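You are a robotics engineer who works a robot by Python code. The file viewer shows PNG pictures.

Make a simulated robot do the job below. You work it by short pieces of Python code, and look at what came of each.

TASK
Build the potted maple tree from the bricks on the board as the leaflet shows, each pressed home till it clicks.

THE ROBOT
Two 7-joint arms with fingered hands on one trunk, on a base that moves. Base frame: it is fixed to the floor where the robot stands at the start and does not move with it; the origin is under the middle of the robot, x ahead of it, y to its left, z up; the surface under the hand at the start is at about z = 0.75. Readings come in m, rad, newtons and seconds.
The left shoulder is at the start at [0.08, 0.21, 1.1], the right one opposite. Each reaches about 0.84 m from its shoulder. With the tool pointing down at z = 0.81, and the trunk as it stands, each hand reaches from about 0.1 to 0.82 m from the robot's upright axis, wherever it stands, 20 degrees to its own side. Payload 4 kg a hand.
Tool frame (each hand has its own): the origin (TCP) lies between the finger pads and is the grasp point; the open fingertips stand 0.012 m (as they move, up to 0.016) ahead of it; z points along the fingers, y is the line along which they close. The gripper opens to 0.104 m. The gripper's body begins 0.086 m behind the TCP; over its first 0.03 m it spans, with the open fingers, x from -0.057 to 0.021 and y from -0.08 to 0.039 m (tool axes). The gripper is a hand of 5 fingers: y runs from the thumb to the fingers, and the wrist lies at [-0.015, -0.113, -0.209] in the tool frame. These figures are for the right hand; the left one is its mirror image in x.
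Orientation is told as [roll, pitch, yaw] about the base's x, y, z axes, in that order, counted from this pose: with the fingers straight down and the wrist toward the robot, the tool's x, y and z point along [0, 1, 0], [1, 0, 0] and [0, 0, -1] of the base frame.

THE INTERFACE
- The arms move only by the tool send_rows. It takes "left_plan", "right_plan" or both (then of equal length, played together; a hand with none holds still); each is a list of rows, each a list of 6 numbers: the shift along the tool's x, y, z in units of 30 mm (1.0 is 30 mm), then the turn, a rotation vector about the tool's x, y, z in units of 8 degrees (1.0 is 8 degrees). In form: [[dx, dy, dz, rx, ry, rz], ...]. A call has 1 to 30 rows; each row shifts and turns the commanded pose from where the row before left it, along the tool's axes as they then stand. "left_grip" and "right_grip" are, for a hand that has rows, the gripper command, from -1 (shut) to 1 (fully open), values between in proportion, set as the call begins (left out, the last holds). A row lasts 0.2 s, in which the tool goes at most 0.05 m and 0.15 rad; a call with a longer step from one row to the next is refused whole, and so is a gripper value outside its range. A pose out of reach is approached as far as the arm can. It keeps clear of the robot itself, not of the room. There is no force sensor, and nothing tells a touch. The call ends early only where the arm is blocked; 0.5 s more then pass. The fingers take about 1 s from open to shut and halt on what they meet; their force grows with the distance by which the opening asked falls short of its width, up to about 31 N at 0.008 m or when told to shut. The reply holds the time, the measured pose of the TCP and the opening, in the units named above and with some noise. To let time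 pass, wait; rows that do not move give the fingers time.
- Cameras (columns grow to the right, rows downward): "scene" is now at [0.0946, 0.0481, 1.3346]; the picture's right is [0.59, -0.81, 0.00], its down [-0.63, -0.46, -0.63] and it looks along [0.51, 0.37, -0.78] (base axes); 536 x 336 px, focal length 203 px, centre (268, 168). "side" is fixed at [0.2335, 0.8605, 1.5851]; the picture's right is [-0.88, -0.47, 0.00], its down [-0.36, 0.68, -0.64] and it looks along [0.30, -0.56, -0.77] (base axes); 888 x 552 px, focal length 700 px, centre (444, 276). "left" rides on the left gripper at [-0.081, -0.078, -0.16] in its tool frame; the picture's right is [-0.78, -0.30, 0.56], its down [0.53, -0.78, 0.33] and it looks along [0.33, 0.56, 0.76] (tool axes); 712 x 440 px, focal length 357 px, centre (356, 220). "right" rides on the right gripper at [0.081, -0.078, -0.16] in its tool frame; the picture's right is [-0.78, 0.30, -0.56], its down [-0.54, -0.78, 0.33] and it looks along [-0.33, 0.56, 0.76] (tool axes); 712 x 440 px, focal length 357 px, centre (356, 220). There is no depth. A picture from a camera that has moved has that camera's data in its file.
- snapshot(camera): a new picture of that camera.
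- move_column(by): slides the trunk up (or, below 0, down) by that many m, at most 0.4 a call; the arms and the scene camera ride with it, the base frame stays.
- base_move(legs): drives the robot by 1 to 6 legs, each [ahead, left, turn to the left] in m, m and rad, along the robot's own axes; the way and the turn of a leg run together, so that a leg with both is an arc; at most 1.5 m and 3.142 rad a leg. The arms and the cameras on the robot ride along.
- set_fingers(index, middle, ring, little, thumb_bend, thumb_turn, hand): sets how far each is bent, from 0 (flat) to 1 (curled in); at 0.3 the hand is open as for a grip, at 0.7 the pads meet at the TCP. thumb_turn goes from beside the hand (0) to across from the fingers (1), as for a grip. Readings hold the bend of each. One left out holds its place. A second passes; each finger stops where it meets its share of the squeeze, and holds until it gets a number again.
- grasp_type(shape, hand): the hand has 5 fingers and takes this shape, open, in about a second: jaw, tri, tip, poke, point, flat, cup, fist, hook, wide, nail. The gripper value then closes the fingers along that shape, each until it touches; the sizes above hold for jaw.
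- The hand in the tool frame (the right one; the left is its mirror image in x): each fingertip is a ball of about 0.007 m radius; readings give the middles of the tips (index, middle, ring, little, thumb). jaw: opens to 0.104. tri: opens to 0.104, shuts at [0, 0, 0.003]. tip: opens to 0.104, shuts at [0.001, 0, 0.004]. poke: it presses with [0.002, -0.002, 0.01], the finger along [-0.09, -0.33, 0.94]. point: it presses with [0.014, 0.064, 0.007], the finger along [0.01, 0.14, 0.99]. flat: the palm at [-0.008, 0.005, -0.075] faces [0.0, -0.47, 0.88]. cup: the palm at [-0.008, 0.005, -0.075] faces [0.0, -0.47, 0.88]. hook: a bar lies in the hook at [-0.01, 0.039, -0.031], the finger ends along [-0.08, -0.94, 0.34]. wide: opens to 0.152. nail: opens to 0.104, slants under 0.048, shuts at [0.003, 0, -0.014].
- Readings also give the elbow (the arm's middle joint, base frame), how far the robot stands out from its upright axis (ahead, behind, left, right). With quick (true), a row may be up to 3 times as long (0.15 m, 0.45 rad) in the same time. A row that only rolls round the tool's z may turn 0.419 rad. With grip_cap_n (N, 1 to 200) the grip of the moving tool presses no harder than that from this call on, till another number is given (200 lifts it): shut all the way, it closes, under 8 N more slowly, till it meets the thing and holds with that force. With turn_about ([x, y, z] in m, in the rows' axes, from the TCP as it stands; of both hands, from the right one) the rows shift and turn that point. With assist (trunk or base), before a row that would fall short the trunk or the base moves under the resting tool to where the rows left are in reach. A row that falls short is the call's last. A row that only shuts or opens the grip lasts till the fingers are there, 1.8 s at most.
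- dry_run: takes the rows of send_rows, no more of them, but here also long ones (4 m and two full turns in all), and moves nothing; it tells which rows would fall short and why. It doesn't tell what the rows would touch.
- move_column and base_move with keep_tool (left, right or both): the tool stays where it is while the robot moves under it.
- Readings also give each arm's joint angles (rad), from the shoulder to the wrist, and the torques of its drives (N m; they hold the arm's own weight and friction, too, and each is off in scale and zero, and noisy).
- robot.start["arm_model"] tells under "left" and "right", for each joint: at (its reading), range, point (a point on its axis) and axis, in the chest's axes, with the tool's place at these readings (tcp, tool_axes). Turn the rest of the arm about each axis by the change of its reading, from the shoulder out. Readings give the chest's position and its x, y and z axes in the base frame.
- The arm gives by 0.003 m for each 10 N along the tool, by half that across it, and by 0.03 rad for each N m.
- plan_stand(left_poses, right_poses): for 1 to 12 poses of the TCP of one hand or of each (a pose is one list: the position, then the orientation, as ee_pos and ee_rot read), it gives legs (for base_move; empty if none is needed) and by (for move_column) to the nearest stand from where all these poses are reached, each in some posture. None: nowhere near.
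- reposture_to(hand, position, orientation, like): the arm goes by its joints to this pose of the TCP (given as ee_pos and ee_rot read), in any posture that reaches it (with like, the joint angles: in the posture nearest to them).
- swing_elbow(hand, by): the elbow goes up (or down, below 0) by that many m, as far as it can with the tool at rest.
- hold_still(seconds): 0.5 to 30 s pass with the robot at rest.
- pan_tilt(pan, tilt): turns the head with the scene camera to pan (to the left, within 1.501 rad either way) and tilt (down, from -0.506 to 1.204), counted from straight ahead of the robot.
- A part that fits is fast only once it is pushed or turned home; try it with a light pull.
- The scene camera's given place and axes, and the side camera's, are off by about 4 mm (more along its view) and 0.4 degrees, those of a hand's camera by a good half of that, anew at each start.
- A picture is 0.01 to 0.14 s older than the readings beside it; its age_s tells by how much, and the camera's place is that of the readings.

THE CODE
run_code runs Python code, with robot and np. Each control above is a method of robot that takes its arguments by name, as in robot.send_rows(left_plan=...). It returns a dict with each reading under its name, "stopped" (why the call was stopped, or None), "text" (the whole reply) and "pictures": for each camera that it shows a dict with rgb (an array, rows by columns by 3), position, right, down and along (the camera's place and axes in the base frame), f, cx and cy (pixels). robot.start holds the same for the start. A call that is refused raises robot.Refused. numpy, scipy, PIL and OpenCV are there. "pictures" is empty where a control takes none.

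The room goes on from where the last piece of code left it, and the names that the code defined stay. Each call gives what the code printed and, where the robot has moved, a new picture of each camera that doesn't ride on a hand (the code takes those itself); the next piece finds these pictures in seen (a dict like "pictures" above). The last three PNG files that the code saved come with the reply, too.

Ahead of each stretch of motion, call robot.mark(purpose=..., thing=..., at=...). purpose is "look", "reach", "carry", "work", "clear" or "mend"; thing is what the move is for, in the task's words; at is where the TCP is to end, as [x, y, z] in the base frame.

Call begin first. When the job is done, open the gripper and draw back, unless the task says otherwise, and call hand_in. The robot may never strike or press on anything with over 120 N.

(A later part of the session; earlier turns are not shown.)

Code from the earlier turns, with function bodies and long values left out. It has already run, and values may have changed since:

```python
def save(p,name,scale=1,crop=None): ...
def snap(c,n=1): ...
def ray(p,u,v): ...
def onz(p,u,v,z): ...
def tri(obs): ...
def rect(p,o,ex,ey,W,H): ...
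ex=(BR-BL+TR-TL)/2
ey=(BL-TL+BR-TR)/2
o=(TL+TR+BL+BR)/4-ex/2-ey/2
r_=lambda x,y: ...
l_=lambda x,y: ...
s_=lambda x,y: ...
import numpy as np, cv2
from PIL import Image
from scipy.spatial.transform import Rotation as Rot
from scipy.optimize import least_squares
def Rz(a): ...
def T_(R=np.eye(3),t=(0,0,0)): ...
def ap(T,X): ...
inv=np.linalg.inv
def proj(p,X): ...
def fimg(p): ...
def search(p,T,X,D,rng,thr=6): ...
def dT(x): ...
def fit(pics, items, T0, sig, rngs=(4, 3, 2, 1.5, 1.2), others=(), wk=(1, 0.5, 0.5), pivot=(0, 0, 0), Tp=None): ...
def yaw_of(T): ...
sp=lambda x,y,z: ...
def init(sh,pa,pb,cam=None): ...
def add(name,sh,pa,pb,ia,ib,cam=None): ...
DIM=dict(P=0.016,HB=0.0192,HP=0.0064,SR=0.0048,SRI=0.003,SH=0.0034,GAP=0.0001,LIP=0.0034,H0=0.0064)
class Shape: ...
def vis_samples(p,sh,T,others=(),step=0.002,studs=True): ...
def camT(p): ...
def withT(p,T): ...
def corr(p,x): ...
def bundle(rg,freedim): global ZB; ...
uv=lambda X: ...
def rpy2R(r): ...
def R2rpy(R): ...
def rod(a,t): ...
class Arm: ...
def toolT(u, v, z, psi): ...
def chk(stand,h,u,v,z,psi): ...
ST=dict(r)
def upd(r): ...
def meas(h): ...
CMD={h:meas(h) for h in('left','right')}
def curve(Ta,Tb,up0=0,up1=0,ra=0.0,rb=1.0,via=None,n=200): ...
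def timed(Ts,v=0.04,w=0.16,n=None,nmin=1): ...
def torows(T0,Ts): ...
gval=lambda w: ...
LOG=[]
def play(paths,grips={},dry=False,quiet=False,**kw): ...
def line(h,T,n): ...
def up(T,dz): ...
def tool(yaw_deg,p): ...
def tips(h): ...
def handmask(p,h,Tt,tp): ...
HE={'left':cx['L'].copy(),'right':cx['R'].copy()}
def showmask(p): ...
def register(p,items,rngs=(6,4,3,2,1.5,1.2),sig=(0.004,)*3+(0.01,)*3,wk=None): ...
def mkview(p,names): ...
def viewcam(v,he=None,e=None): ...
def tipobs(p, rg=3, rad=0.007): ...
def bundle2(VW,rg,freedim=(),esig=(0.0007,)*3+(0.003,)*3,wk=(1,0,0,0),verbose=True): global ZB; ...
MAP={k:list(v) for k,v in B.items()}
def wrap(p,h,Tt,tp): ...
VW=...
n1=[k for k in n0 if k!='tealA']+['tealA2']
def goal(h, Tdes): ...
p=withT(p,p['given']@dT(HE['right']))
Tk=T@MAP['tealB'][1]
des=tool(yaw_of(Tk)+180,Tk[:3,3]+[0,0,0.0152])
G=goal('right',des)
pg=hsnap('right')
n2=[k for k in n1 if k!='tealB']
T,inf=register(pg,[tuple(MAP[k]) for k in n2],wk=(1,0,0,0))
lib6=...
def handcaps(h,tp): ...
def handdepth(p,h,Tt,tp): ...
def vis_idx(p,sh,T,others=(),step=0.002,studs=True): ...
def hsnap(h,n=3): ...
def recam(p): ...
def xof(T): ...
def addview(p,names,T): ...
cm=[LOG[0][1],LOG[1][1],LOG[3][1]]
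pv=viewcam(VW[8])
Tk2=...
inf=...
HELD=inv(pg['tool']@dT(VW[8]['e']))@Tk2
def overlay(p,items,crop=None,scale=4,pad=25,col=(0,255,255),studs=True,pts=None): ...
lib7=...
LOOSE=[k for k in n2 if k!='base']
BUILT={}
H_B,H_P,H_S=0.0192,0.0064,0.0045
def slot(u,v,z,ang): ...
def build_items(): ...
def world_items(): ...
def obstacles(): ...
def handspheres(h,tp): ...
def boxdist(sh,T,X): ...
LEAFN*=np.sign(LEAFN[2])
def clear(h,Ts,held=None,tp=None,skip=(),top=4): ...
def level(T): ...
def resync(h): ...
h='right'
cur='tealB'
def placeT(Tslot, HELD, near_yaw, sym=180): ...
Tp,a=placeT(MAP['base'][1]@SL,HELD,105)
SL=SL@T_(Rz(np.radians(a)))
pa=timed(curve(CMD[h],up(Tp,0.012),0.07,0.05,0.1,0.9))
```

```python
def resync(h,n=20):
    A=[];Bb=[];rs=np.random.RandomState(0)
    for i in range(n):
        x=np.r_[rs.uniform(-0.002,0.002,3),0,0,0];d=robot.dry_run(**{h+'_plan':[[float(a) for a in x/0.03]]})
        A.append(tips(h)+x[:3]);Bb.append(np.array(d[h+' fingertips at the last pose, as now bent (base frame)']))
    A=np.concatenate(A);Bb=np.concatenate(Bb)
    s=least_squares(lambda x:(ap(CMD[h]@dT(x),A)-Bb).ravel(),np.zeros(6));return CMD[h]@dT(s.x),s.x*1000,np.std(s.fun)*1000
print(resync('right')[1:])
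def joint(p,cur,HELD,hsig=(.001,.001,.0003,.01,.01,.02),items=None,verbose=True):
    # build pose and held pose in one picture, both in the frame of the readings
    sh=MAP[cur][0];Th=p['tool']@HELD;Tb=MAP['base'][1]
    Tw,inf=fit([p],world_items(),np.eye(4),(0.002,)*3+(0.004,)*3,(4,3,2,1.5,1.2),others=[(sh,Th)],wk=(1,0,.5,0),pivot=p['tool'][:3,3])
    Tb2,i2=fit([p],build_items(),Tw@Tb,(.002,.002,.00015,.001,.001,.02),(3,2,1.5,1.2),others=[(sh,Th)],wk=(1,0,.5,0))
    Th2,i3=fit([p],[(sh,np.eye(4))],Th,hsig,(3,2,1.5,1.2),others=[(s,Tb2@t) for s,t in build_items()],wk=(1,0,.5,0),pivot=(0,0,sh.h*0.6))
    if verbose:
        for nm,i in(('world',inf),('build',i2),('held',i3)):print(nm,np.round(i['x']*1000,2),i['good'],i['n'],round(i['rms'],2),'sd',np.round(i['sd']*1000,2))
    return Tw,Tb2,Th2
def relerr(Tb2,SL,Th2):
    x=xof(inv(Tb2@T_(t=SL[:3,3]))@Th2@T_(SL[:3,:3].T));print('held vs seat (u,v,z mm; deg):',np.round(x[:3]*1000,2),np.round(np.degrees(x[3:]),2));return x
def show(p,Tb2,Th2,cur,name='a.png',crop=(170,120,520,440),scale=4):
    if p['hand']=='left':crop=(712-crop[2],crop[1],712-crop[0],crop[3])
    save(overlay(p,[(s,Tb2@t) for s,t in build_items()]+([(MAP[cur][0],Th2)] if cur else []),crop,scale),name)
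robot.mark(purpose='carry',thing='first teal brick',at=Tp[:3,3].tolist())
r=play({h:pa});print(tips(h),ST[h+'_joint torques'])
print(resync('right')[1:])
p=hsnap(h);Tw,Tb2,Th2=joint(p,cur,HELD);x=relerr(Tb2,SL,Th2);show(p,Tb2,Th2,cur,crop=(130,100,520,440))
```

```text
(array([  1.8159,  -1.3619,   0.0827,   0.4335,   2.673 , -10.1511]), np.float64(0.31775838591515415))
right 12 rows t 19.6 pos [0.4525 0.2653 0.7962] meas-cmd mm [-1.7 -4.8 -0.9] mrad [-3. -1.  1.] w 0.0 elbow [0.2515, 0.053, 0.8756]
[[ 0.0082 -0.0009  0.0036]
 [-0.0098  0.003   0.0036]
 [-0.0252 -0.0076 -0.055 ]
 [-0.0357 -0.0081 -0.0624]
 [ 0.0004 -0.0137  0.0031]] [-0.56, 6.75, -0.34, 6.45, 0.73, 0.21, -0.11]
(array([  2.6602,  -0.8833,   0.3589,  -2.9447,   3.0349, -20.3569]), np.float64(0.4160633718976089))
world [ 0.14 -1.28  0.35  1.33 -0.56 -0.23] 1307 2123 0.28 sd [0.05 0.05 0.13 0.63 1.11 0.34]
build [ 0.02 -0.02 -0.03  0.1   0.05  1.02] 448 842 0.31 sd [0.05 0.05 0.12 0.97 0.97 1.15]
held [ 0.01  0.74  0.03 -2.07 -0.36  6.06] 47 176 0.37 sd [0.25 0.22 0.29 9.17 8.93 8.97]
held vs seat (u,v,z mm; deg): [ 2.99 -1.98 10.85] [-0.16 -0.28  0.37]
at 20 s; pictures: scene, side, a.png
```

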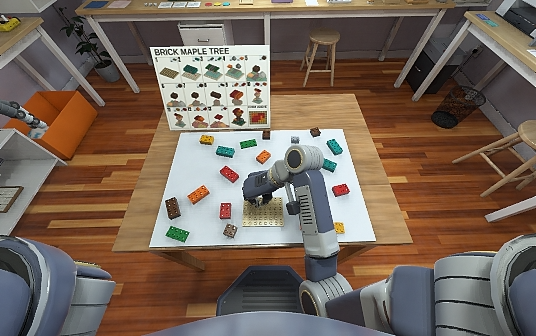

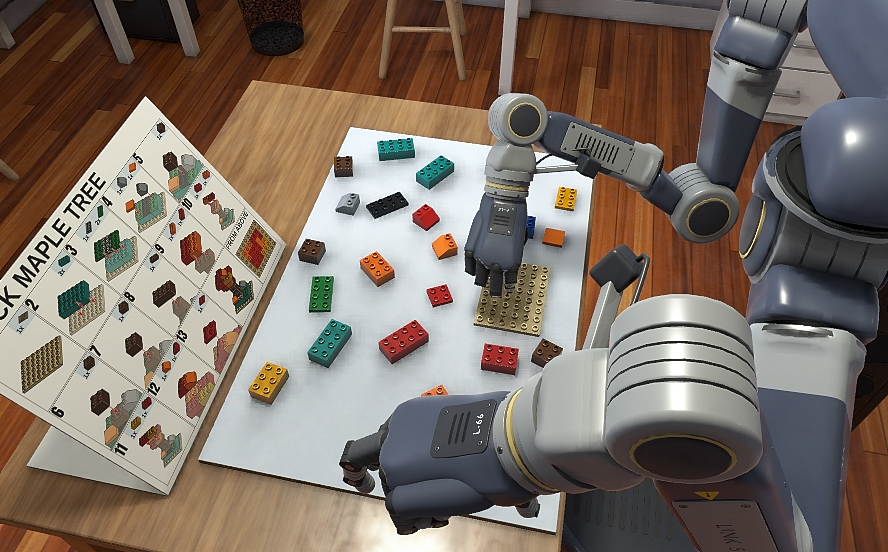

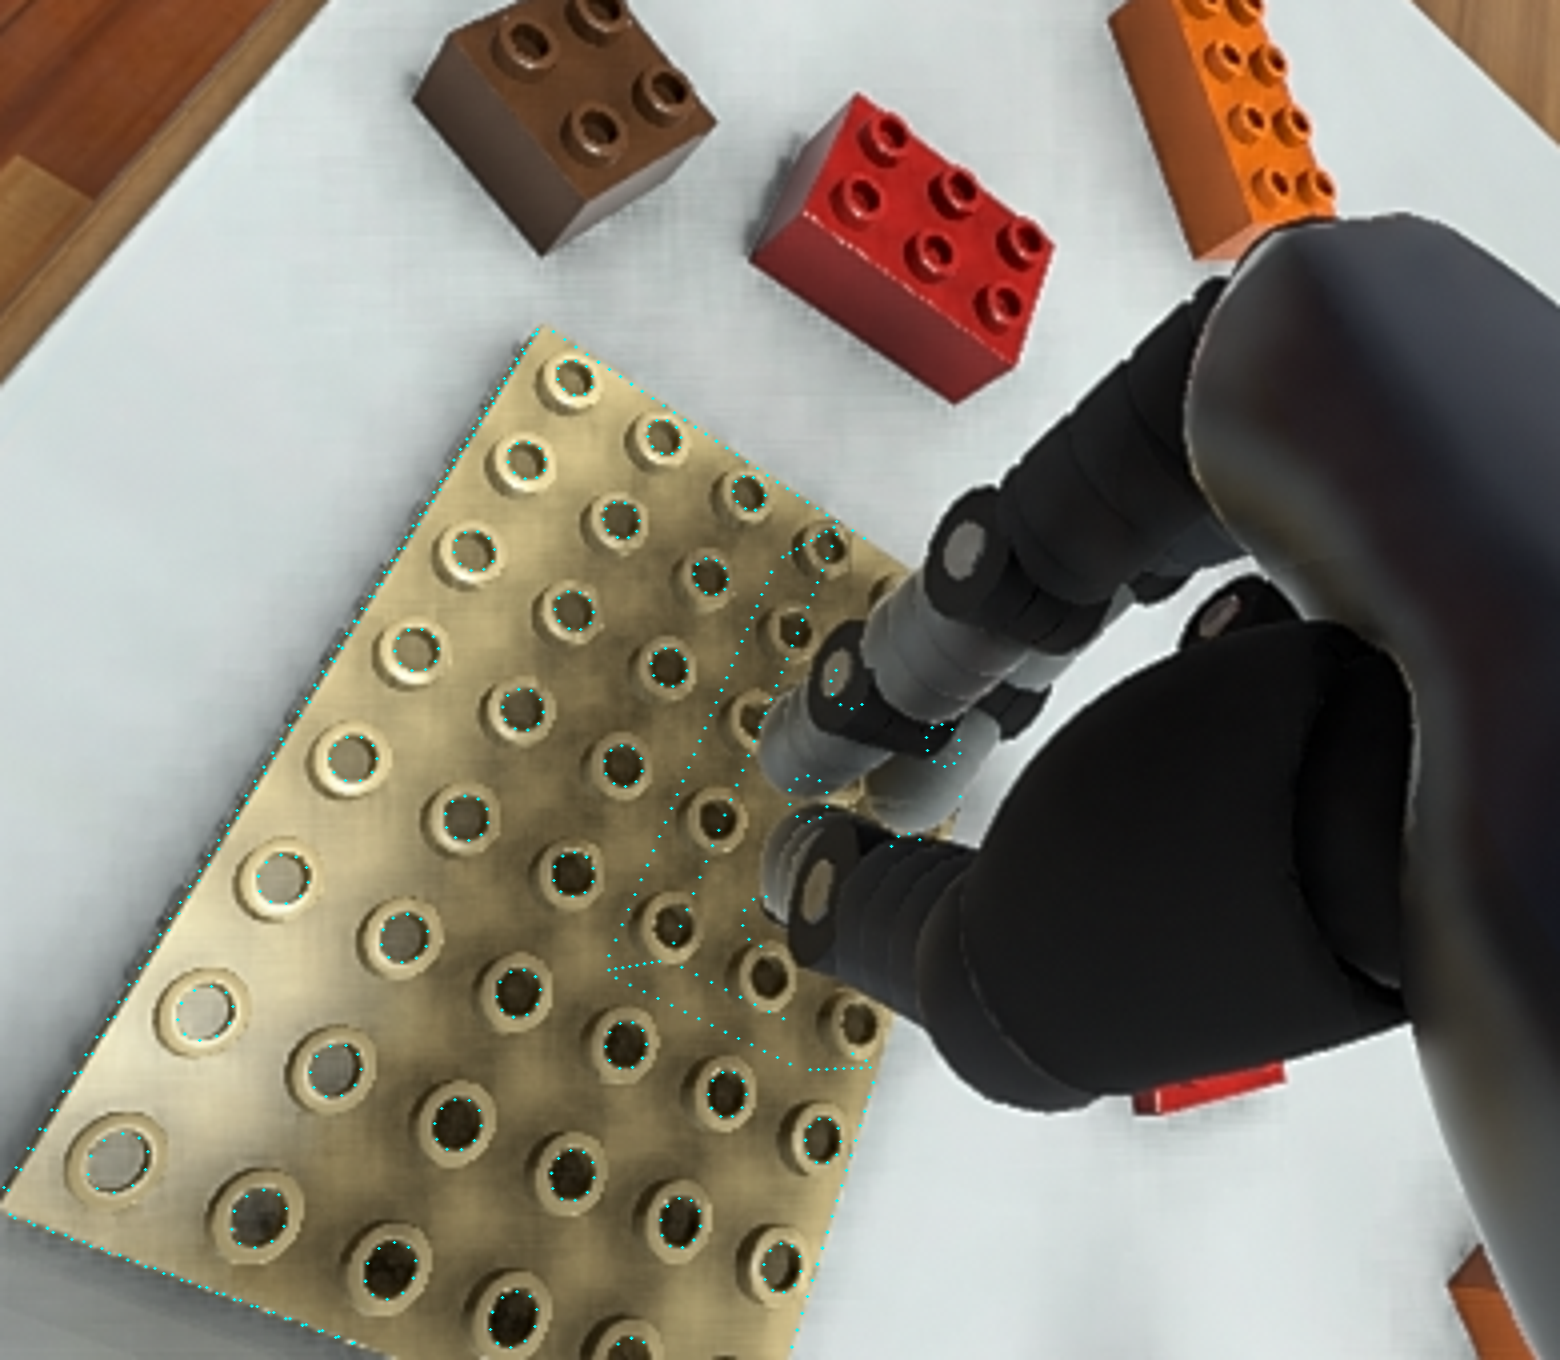

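```python
Tw,inf=register(p,[tuple(MAP[k]) for k in n2],wk=(1,0,.5,0),rngs=(3,2,1.5,1.2));addview(p,n2,Tw)
for rg in(1.5,1.2):sd=bundle2(VW,rg,['HB','HP','GAP','H0','LIP','SRI','SH'],wk=(1,0,0.5,0),esig=(0.0008,)*3+(0.002,)*3)
print({k:v*1000 for k,v in HE.items()})
def ssnap(n=2):
    s=snap('side',n);s['hand']='side';s['given']=camT(s);s['tool']=np.eye(4);fimg(s);return corr(s,HE['side'])
s=ssnap()
Tn,inf=fit([s],[(MAP['tealB'][0],np.eye(4))],MAP['tealB'][1],(.005,.005,.0001,.001,.001,.1),wk=(1,0,0,0));print(inf['x']*1000,inf['good'],inf['n'])
MAP['tealB2']=[Shape(4,2,'brick'),level(Tn)];LOOSE.append('tealB2');cur='tealB2'
save(overlay(s,[tuple(MAP[k]) for k in LOOSE],(320,120,520,260),6),'b.png')
WK_=(1,0,.5,0)
def vistool(p,Tw): return inv(Tw)@p['tool']
def retarget(h,Tvis,Tdes):
    # command that takes the tool from where it is seen to Tdes (map frame)
    C_=CMD[h];return T_(Tdes[:3,:3]@Tvis[:3,:3].T@C_[:3,:3],C_[:3,3]+Tdes[:3,3]-Tvis[:3,3])
def look_pick(h,cur,name='a.png',n=3):
    p=hsnap(h,n);oth=[it for k,it in obstacles().items() if k!=cur]
    Tw,inf=fit([p],oth,np.eye(4),(0.002,)*3+(0.003,)*3,(5,3,2,1.5,1.2),others=[tuple(MAP[cur])],wk=WK_,pivot=p['tool'][:3,3])
    print('world',np.round(inf['x']*1000,2),inf['good'],inf['n'],round(inf['rms'],2))
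    Tk,i2=fit([p],[(MAP[cur][0],np.eye(4))],Tw@MAP[cur][1],(.003,.003,.0002,.002,.002,.06),(5,3,2,1.5,1.2),others=[(s,Tw@t) for s,t in oth],wk=WK_)
    print('brick',np.round(i2['x']*1000,2),i2['good'],i2['n'],round(i2['rms'],2),'sd',np.round(i2['sd']*1000,2))
    crop=(190,130,480,440);crop=crop if h=='right' else (712-crop[2],crop[1],712-crop[0],crop[3])
    if name:save(overlay(p,[(s,Tw@t) for s,t in oth]+[(MAP[cur][0],Tk)],crop,3),name)
    Tv=vistool(p,Tw);print('vis-cmd',np.round((Tv[:3,3]-CMD[h][:3,3])*1000,1),np.round(Rot.from_matrix(Tv[:3,:3]@CMD[h][:3,:3].T).as_rotvec()*1000,1),'brick in tool',np.round(ap(inv(p['tool'])@Tk,[0,0,0])*1000,1))
    return p,Tv,inv(Tw)@Tk,i2
Ta=MAP[cur][1];Tg=tool(yaw_of(Ta)+180-0.3,np.r_[Ta[:2,3]+[0.002,0.001],0.803])
pa=timed(curve(CMD[h],Tg,0.04,0.03,0.05,0.9));tp78=VW[7]['p']['tips']
print(clear(h,[CMD[h]]+pa,tp=tp78))
robot.mark(purpose='mend',thing='first teal brick',at=[*Ta[:2,3].tolist(),0.777])
r=play({h:pa},{h:gval(0.078)})
p,Tv,Tk,i2=look_pick(h,cur)
```

```text
1.5 0.7626 {'P': 16.0, 'HB': 18.5, 'HP': 5.63, 'SR': 4.7, 'SRI': 2.82, 'SH': 4.62, 'GAP': 0.35, 'LIP': 6.51, 'H0': 5.88} [0.23 0.17 0.14 0.25 0.16 0.2  0.14 0.16 0.16 0.21]
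1.2 0.7626 {'P': 16.0, 'HB': 18.51, 'HP': 5.64, 'SR': 4.7, 'SRI': 2.82, 'SH': 4.62, 'GAP': 0.35, 'LIP': 6.53, 'H0': 5.88} [0.23 0.16 0.13 0.25 0.15 0.19 0.13 0.15 0.15 0.19]
{'left': array([-0.6645,  0.1635, -0.7349,  2.4659, -1.348 ,  0.6955]), 'right': array([ 1.549 , -2.013 ,  3.1544, -0.4273,  2.105 , -1.8565]), 'side': array([-1.7116,  0.6636, -1.8496, -1.1742, -0.314 , -3.3326])}
[ 4.8518 -1.2953  0.0002 -0.0048 -0.0001 19.3612] 153 156
[(11.5, 'base', 0.0), (13.0, 'tealB2', 11.0), (22.0, 'rslope', 8.75), (27.5, 'oslope', 6.5)]
right 11 rows t 22.3 pos [0.6701 0.0719 0.803 ] meas-cmd mm [-2.3 -1.1  0. ] mrad [-1. -2.  1.] w 0.0761 elbow [0.3909, 0.0748, 0.9228]
world [-0.06 -0.18 -0.74  0.18 -1.08 -0.66] 910 1285 0.24
brick [ 0.13 -0.11  0.05 -0.1   0.07 -0.71] 227 314 0.22 sd [0.11 0.1  0.18 1.94 1.92 3.37]
vis-cmd [-2.3 -1.   0.7] [-1.7 -0.6  1.7] brick in tool [-0.1 -0.  41.1]
at 22 s; pictures: scene, side, b.png, a.png
```

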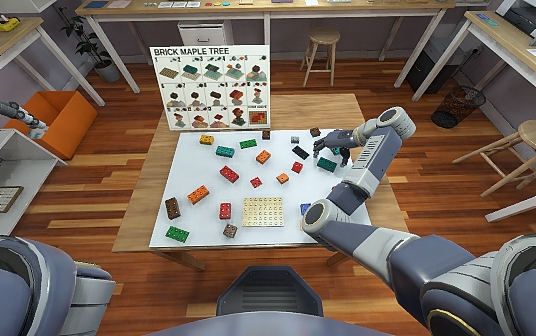

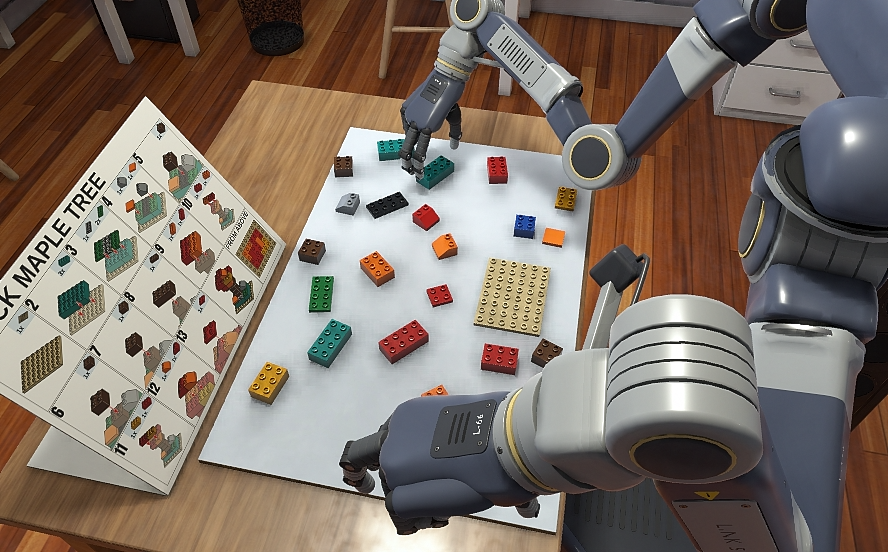

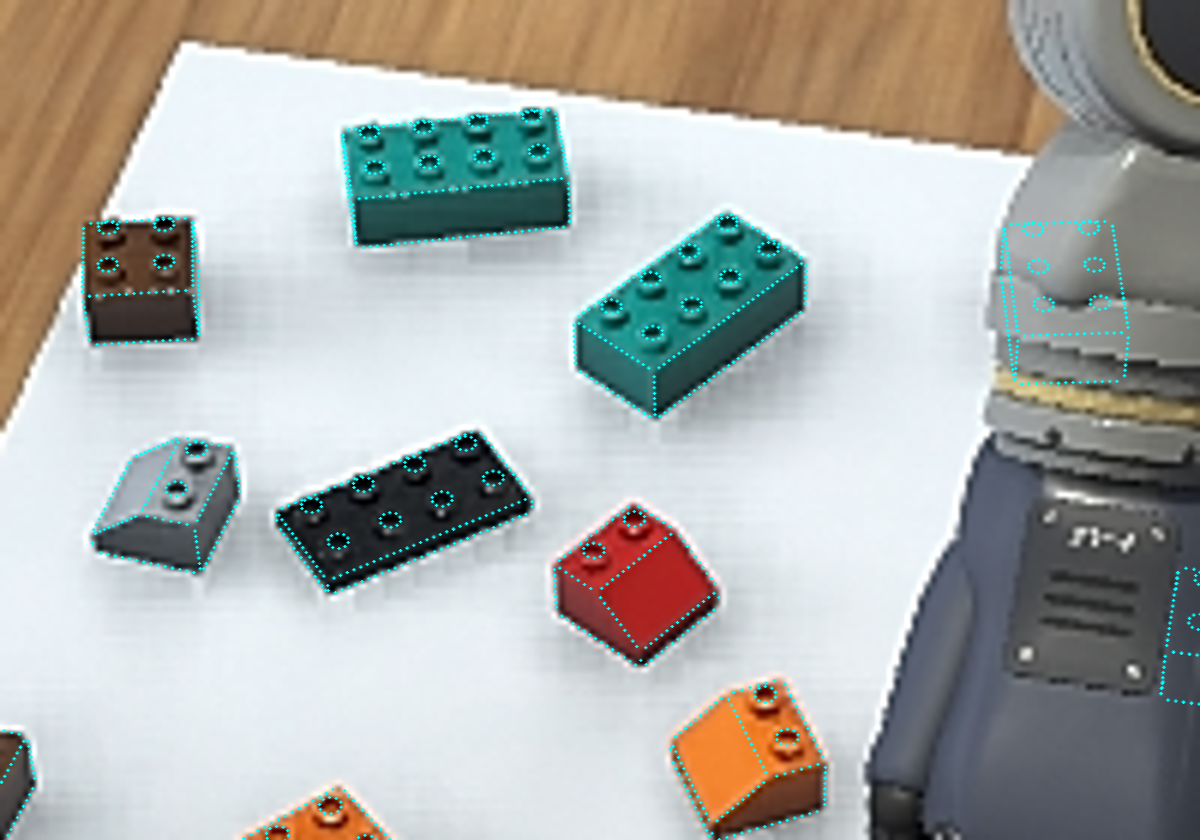

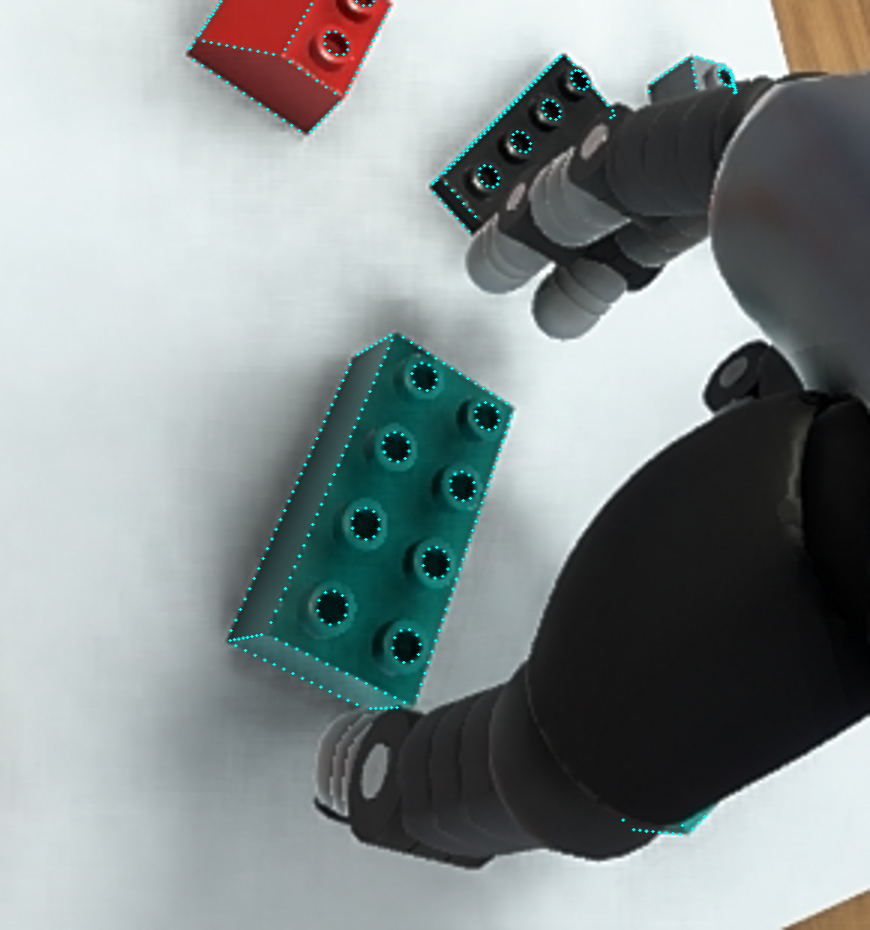

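```python
s=ssnap(4)
def circ(p,C3,crop,scale,rad=0.007):
    im=Image.fromarray(p['rgb']).crop(crop);im=np.array(im.resize((int(im.width*scale),int(im.height*scale)),Image.BICUBIC))
    for c in C3:
        w=c-p['position'];w/=np.linalg.norm(w);a=np.cross(w,[0,0,1]);a/=np.linalg.norm(a);b=np.cross(w,a);an=np.arange(24)*np.pi/12
        for u in(proj(p,c+rad*(np.cos(an)[:,None]*a+np.sin(an)[:,None]*b))-crop[:2])*scale:cv2.circle(im,(int(u[0]),int(u[1])),2,(255,0,255),-1)
    return im
save(circ(s,ap(Tv,tips(h)[[0,1,4]]),(385,110,485,200),12),'a.png')
save(circ(p,ap(p['tool'],tips(h)[[0,1,4]]),(280,180,420,420),5),'b.png');print(tips(h),ST['right_bend'])
```

```text
[[ 0.0084  0.0458  0.0036]
 [-0.0097  0.0453  0.0041]
 [-0.0252 -0.0076 -0.055 ]
 [-0.0357 -0.0081 -0.0624]
 [ 0.     -0.0471  0.003 ]] [0.4, 0.4, 0.95, 0.96, 0.42, 0.99]
at 22 s; pictures: a.png, b.png
```

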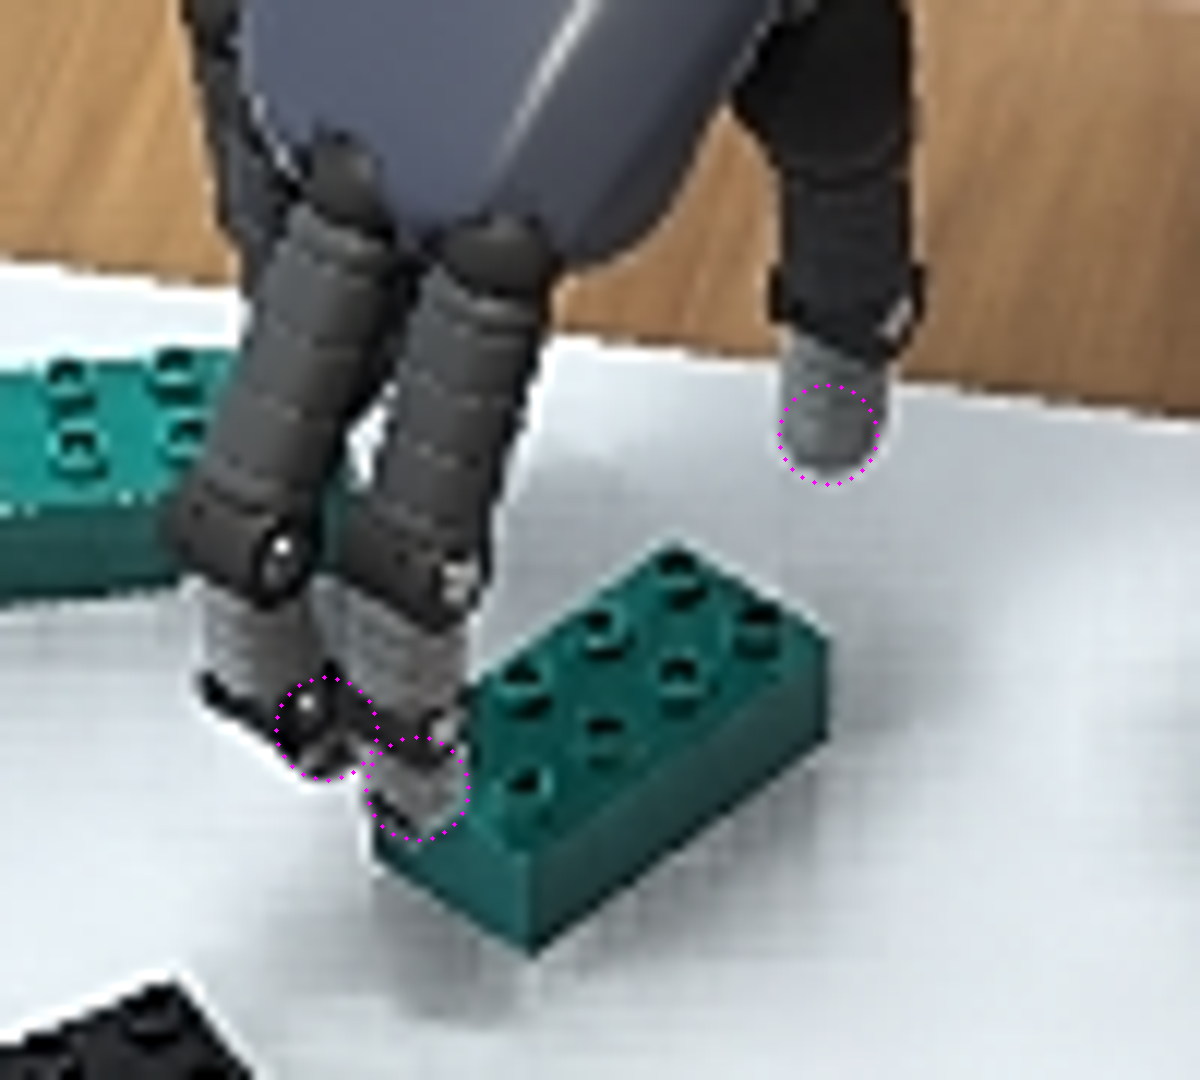

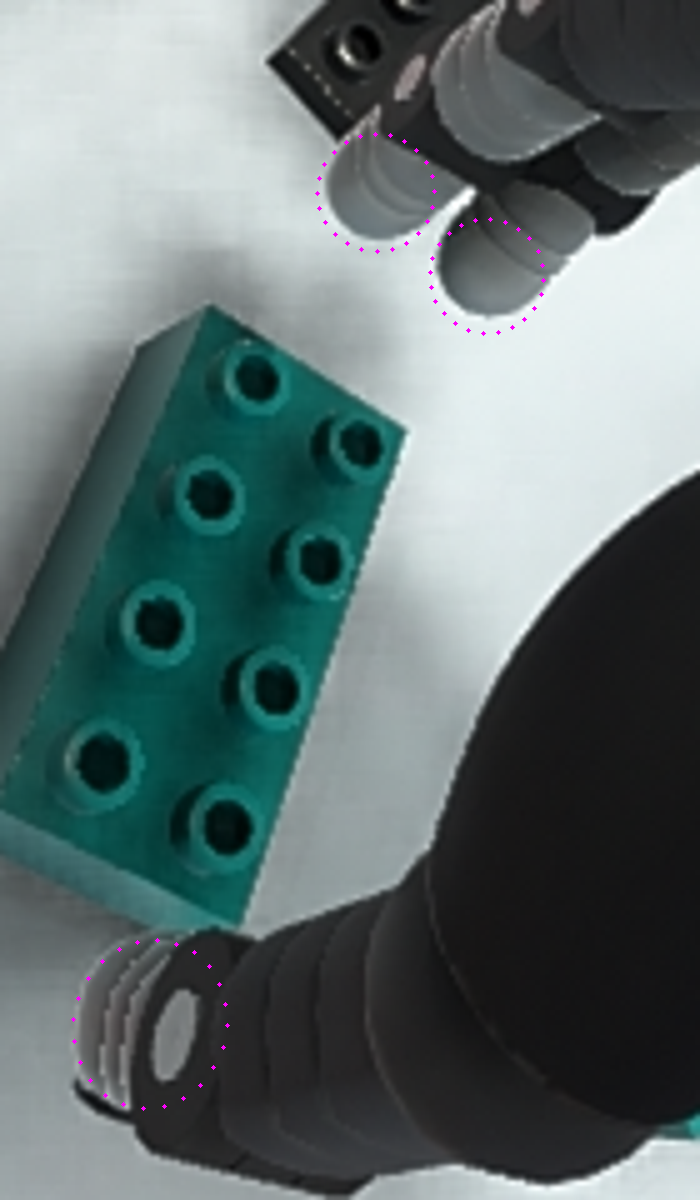

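```python
MAP[cur][1]=level(Tk)
des=tool(yaw_of(Tk)+180,Tk[:3,3]+[0,0,0.0138]);G=retarget(h,Tv,des)
r=play({h:line(h,G,4)});print(ST[h+'_joint torques'])
r=play({h:[CMD[h]]},{h:-1.0},grip_cap_n=12);print(tips(h),ST[h+'_bend'],ST[h+'_joint torques'])
pg,Tv,Tk,i2=look_pick(h,cur,None);HELD=inv(Tv)@Tk;print(HELD)
save(circ(pg,ap(pg['tool'],tips(h)[[0,1,4]]),(260,180,420,400),6),'b.png')
s=ssnap(4);save(circ(s,ap(Tv,tips(h)[[0,1,4]]),(385,120,485,210),12),'a.png')
```

```text
right 4 rows t 23.6 pos [0.6706 0.0712 0.775 ] meas-cmd mm [-1.9 -1.7 -0.7] mrad [-3. -2. -4.] w 0.0761 elbow [0.3859, 0.0695, 0.9126]
[-1.54, 11.29, -2.0, 5.6, 0.71, 0.07, 0.01]
right 1 rows t 24.9 pos [0.6712 0.0737 0.777 ] meas-cmd mm [-1.3  0.8  1.3] mrad [-0. -6. -1.] w 0.0569 elbow [0.386, 0.0709, 0.9126]
[[ 0.0086  0.0322  0.0036]
 [-0.0086  0.0334  0.0046]
 [-0.0252 -0.0076 -0.055 ]
 [-0.0357 -0.0081 -0.0624]
 [-0.0003 -0.0392  0.0026]] [0.5, 0.5, 0.95, 0.96, 0.46, 0.99] [0.37, 8.33, -1.0, 5.35, -0.16, -0.11, -0.14]
world [ 0.73  0.27 -1.13 -0.86 -0.55 -1.81] 806 1101 0.25
brick [ 0.27 -0.03  0.05 -0.19  0.14 -0.49] 189 272 0.24 sd [0.14 0.11 0.18 1.93 1.94 3.56]
vis-cmd [-2.1  0.5  2.4] [ 0.8 -5.7  0.9] brick in tool [-0.1 -1.8 15.4]
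[[-0.0002 -1.     -0.0044 -0.0001]
 [-1.      0.0002  0.0036 -0.0018]
 [-0.0035  0.0044 -1.      0.0154]
 [ 0.      0.      0.      1.    ]]
at 25 s; pictures: scene, side, b.png, a.png
```

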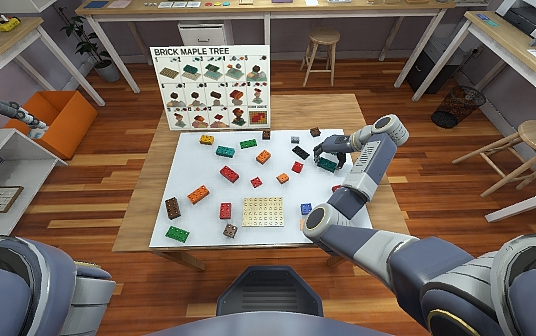

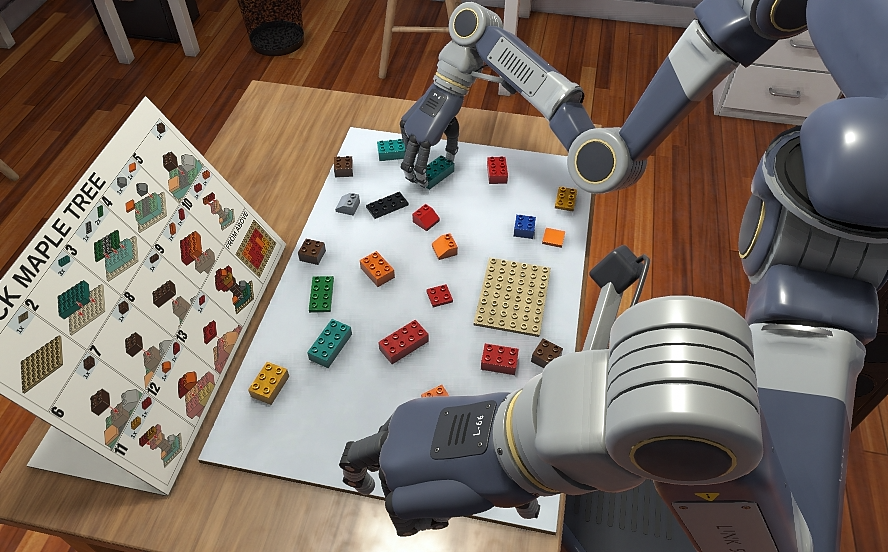

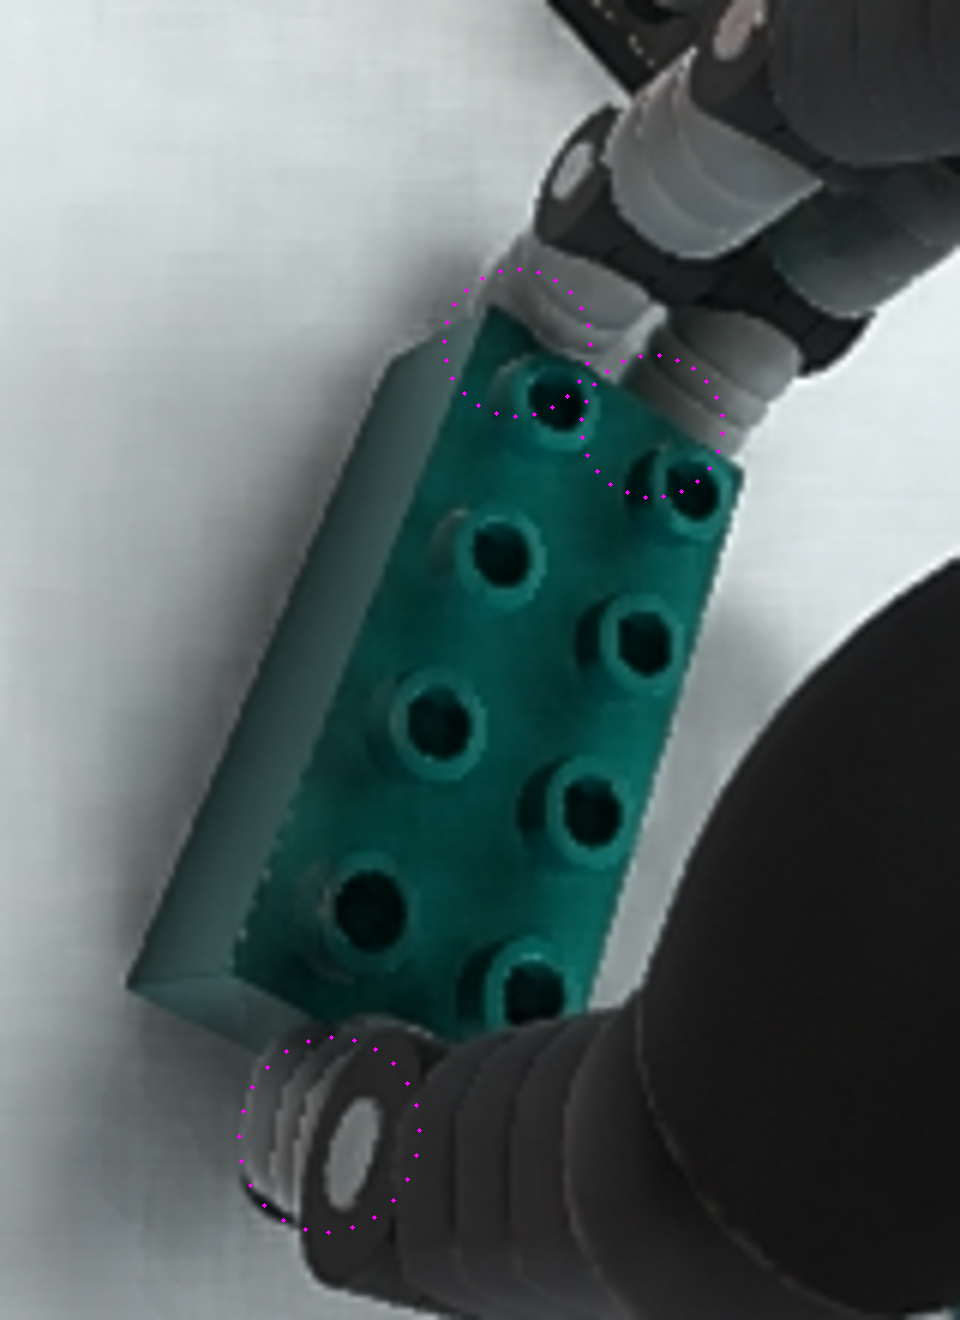

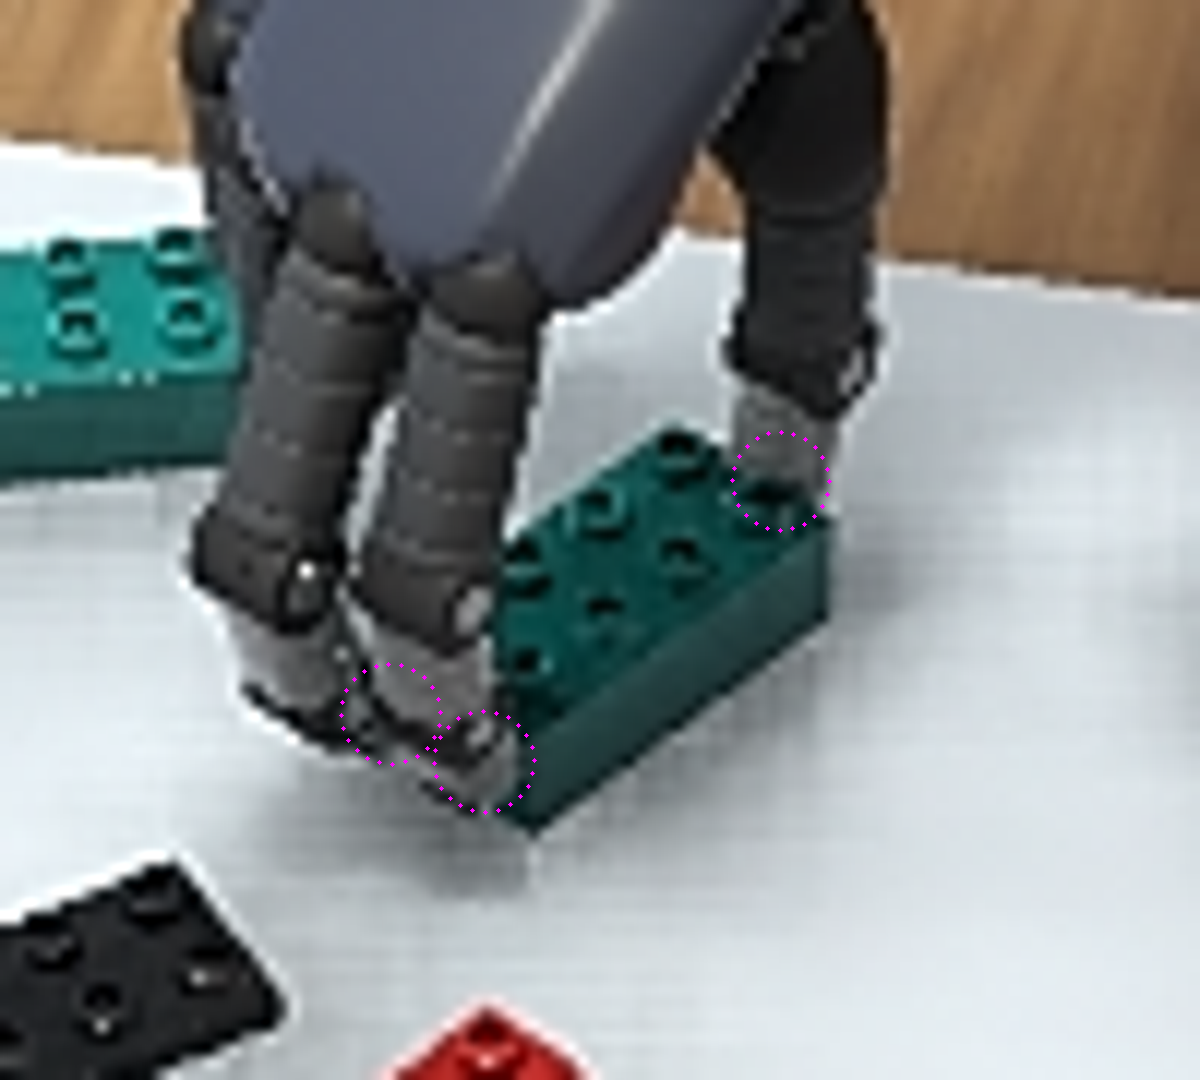

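```python
LOOSE.remove(cur)
robot.mark(purpose='carry',thing='first teal brick',at=Tp[:3,3].tolist())
r=play({h:line(h,up(CMD[h],0.015),3)});print(tips(h),ST[h+'_bend'],ST[h+'_joint torques'])
p=hsnap(h)
Th2,i3=fit([p],[(MAP[cur][0],np.eye(4))],p['tool']@HELD,(.002,.002,.003,.05,.05,.05),(6,4,3,2,1.5,1.2),wk=WK_,pivot=(0,0,0.012));print(np.round(i3['x']*1000,2),i3['good'],i3['n'],i3['sd']*1000)
q=dict(p);q['rgb']=p['rgb']
save(overlay(p,[(MAP[cur][0],Th2)],(260,180,420,400),6,pts=ap(p['tool'],tips(h)[[0,1,4]])),'b.png')
```

```text
right 3 rows t 26.0 pos [0.6713 0.0725 0.7907] meas-cmd mm [-1.2 -0.4 -0. ] mrad [-0. -4. -1.] w 0.0498 elbow [0.3899, 0.0704, 0.9175]
[[ 0.0088  0.0193  0.0043]
 [-0.0088  0.03    0.0045]
 [-0.0252 -0.0076 -0.055 ]
 [-0.0357 -0.0081 -0.0624]
 [ 0.     -0.0418  0.0033]] [0.59, 0.52, 0.95, 0.96, 0.44, 0.99] [0.06, 9.2, -1.24, 5.18, 0.13, 0.06, -0.18]
[ -0.     0.86   0.42  55.05 -18.87  18.03] 52 248 [ 0.7524  0.6365  1.5788 15.198  25.1243 10.3814]
at 26 s; pictures: scene, side, b.png
```

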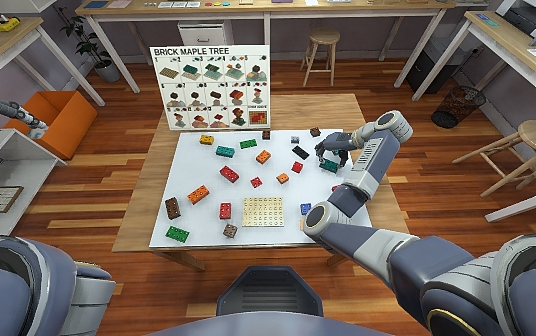

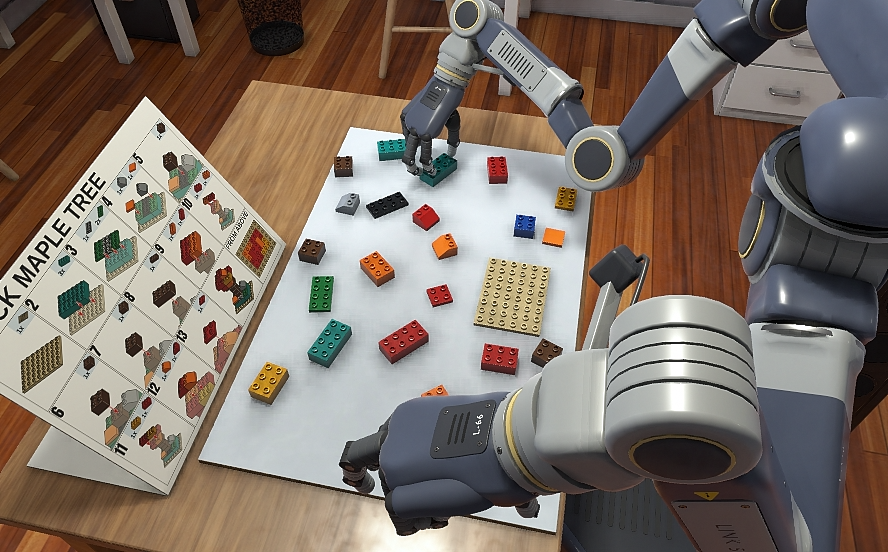

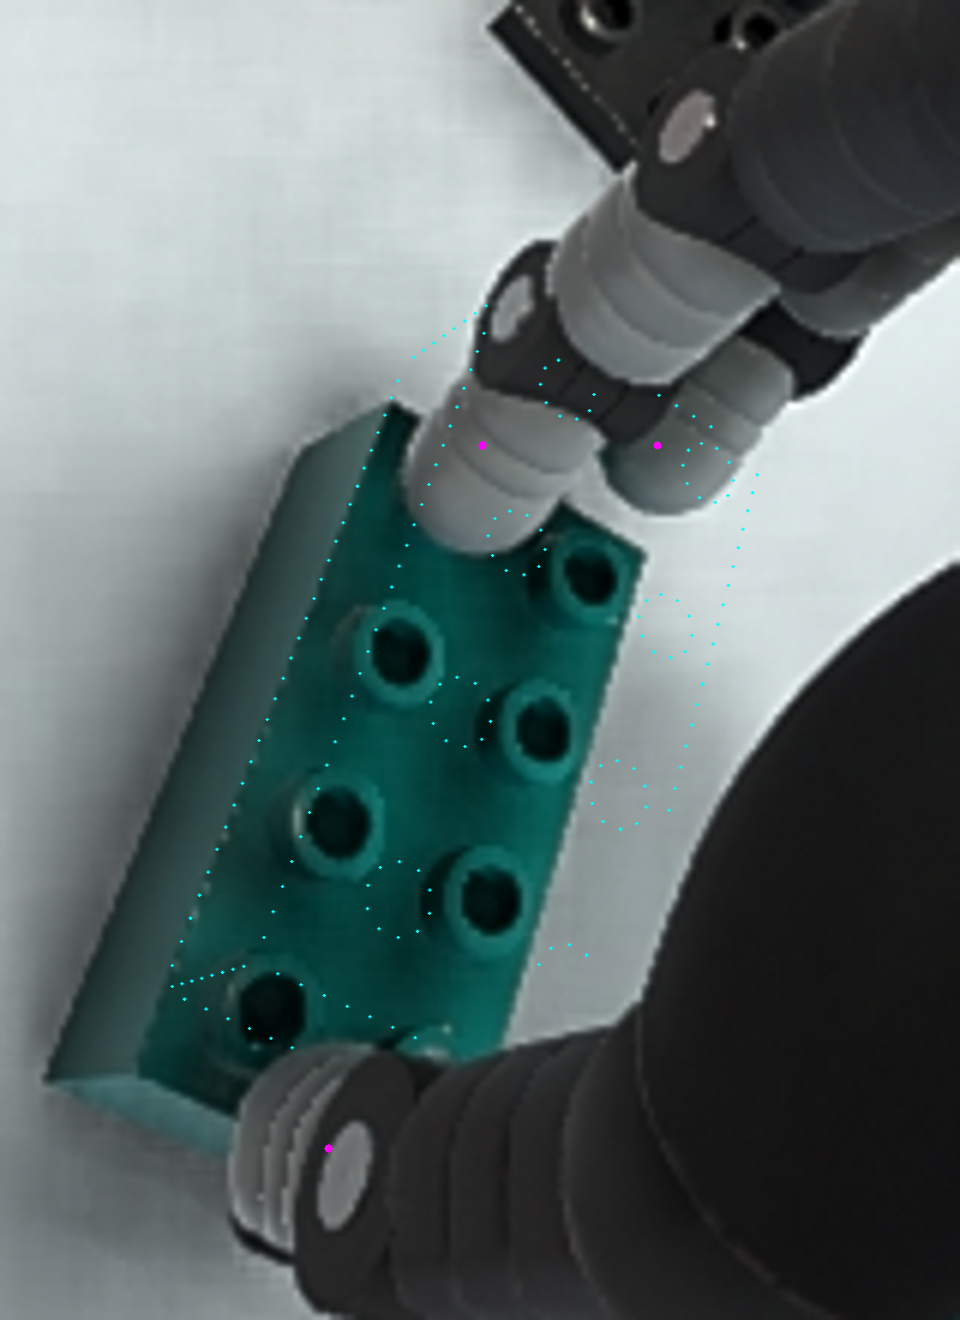

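```python
LOOSE.append(cur)
p=hsnap(h);oth=[it for k,it in obstacles().items() if k!=cur]
Tw,inf=fit([p],oth,np.eye(4),(0.002,)*3+(0.003,)*3,(5,3,2,1.5,1.2),wk=WK_,pivot=p['tool'][:3,3]);print(inf['x']*1000)
Tk,i2=fit([p],[(MAP[cur][0],np.eye(4))],Tw@MAP[cur][1]@T_(t=(0.005,0,0)),(.003,.003,.003,.05,.05,.06),(8,5,3,2,1.5,1.2),wk=WK_);print(i2['x']*1000,i2['good'],i2['n'])
Tv=vistool(p,Tw);Tk=inv(Tw)@Tk;print(Tk,Tv, inv(Tv)@Tk)
pv=withT(p,inv(Tw)@camT(p))
save(overlay(pv,[(MAP[cur][0],Tk)],(260,180,420,400),6,pts=ap(Tv,tips(h)[[0,1,4]])),'b.png')
s=ssnap(4);save(circ(s,ap(Tv,tips(h)[[0,1,4]]),(385,110,485,200),12),'a.png')
```

```text
[ 0.1264 -0.2084 -0.5341 -0.0276 -0.0853 -1.3917]
[  0.6094  -0.0228   0.3405  -6.08   -20.7916  15.6507] 105 255
[[-0.2392  0.9709  0.011   0.6688]
 [-0.9708 -0.2393  0.0186  0.0665]
 [ 0.0207 -0.0062  0.9998  0.763 ]
 [ 0.      0.      0.      1.    ]] [[-0.9668  0.2555  0.0033  0.6712]
 [ 0.2555  0.9668  0.0012  0.0727]
 [-0.0029  0.002  -1.      0.7912]
 [ 0.      0.      0.      1.    ]] [[-0.0169 -0.9998 -0.0088  0.0008]
 [-0.9996  0.0167  0.0228 -0.0066]
 [-0.0227  0.0092 -0.9997  0.0282]
 [ 0.      0.      0.      1.    ]]
at 26 s; pictures: b.png, a.png
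```

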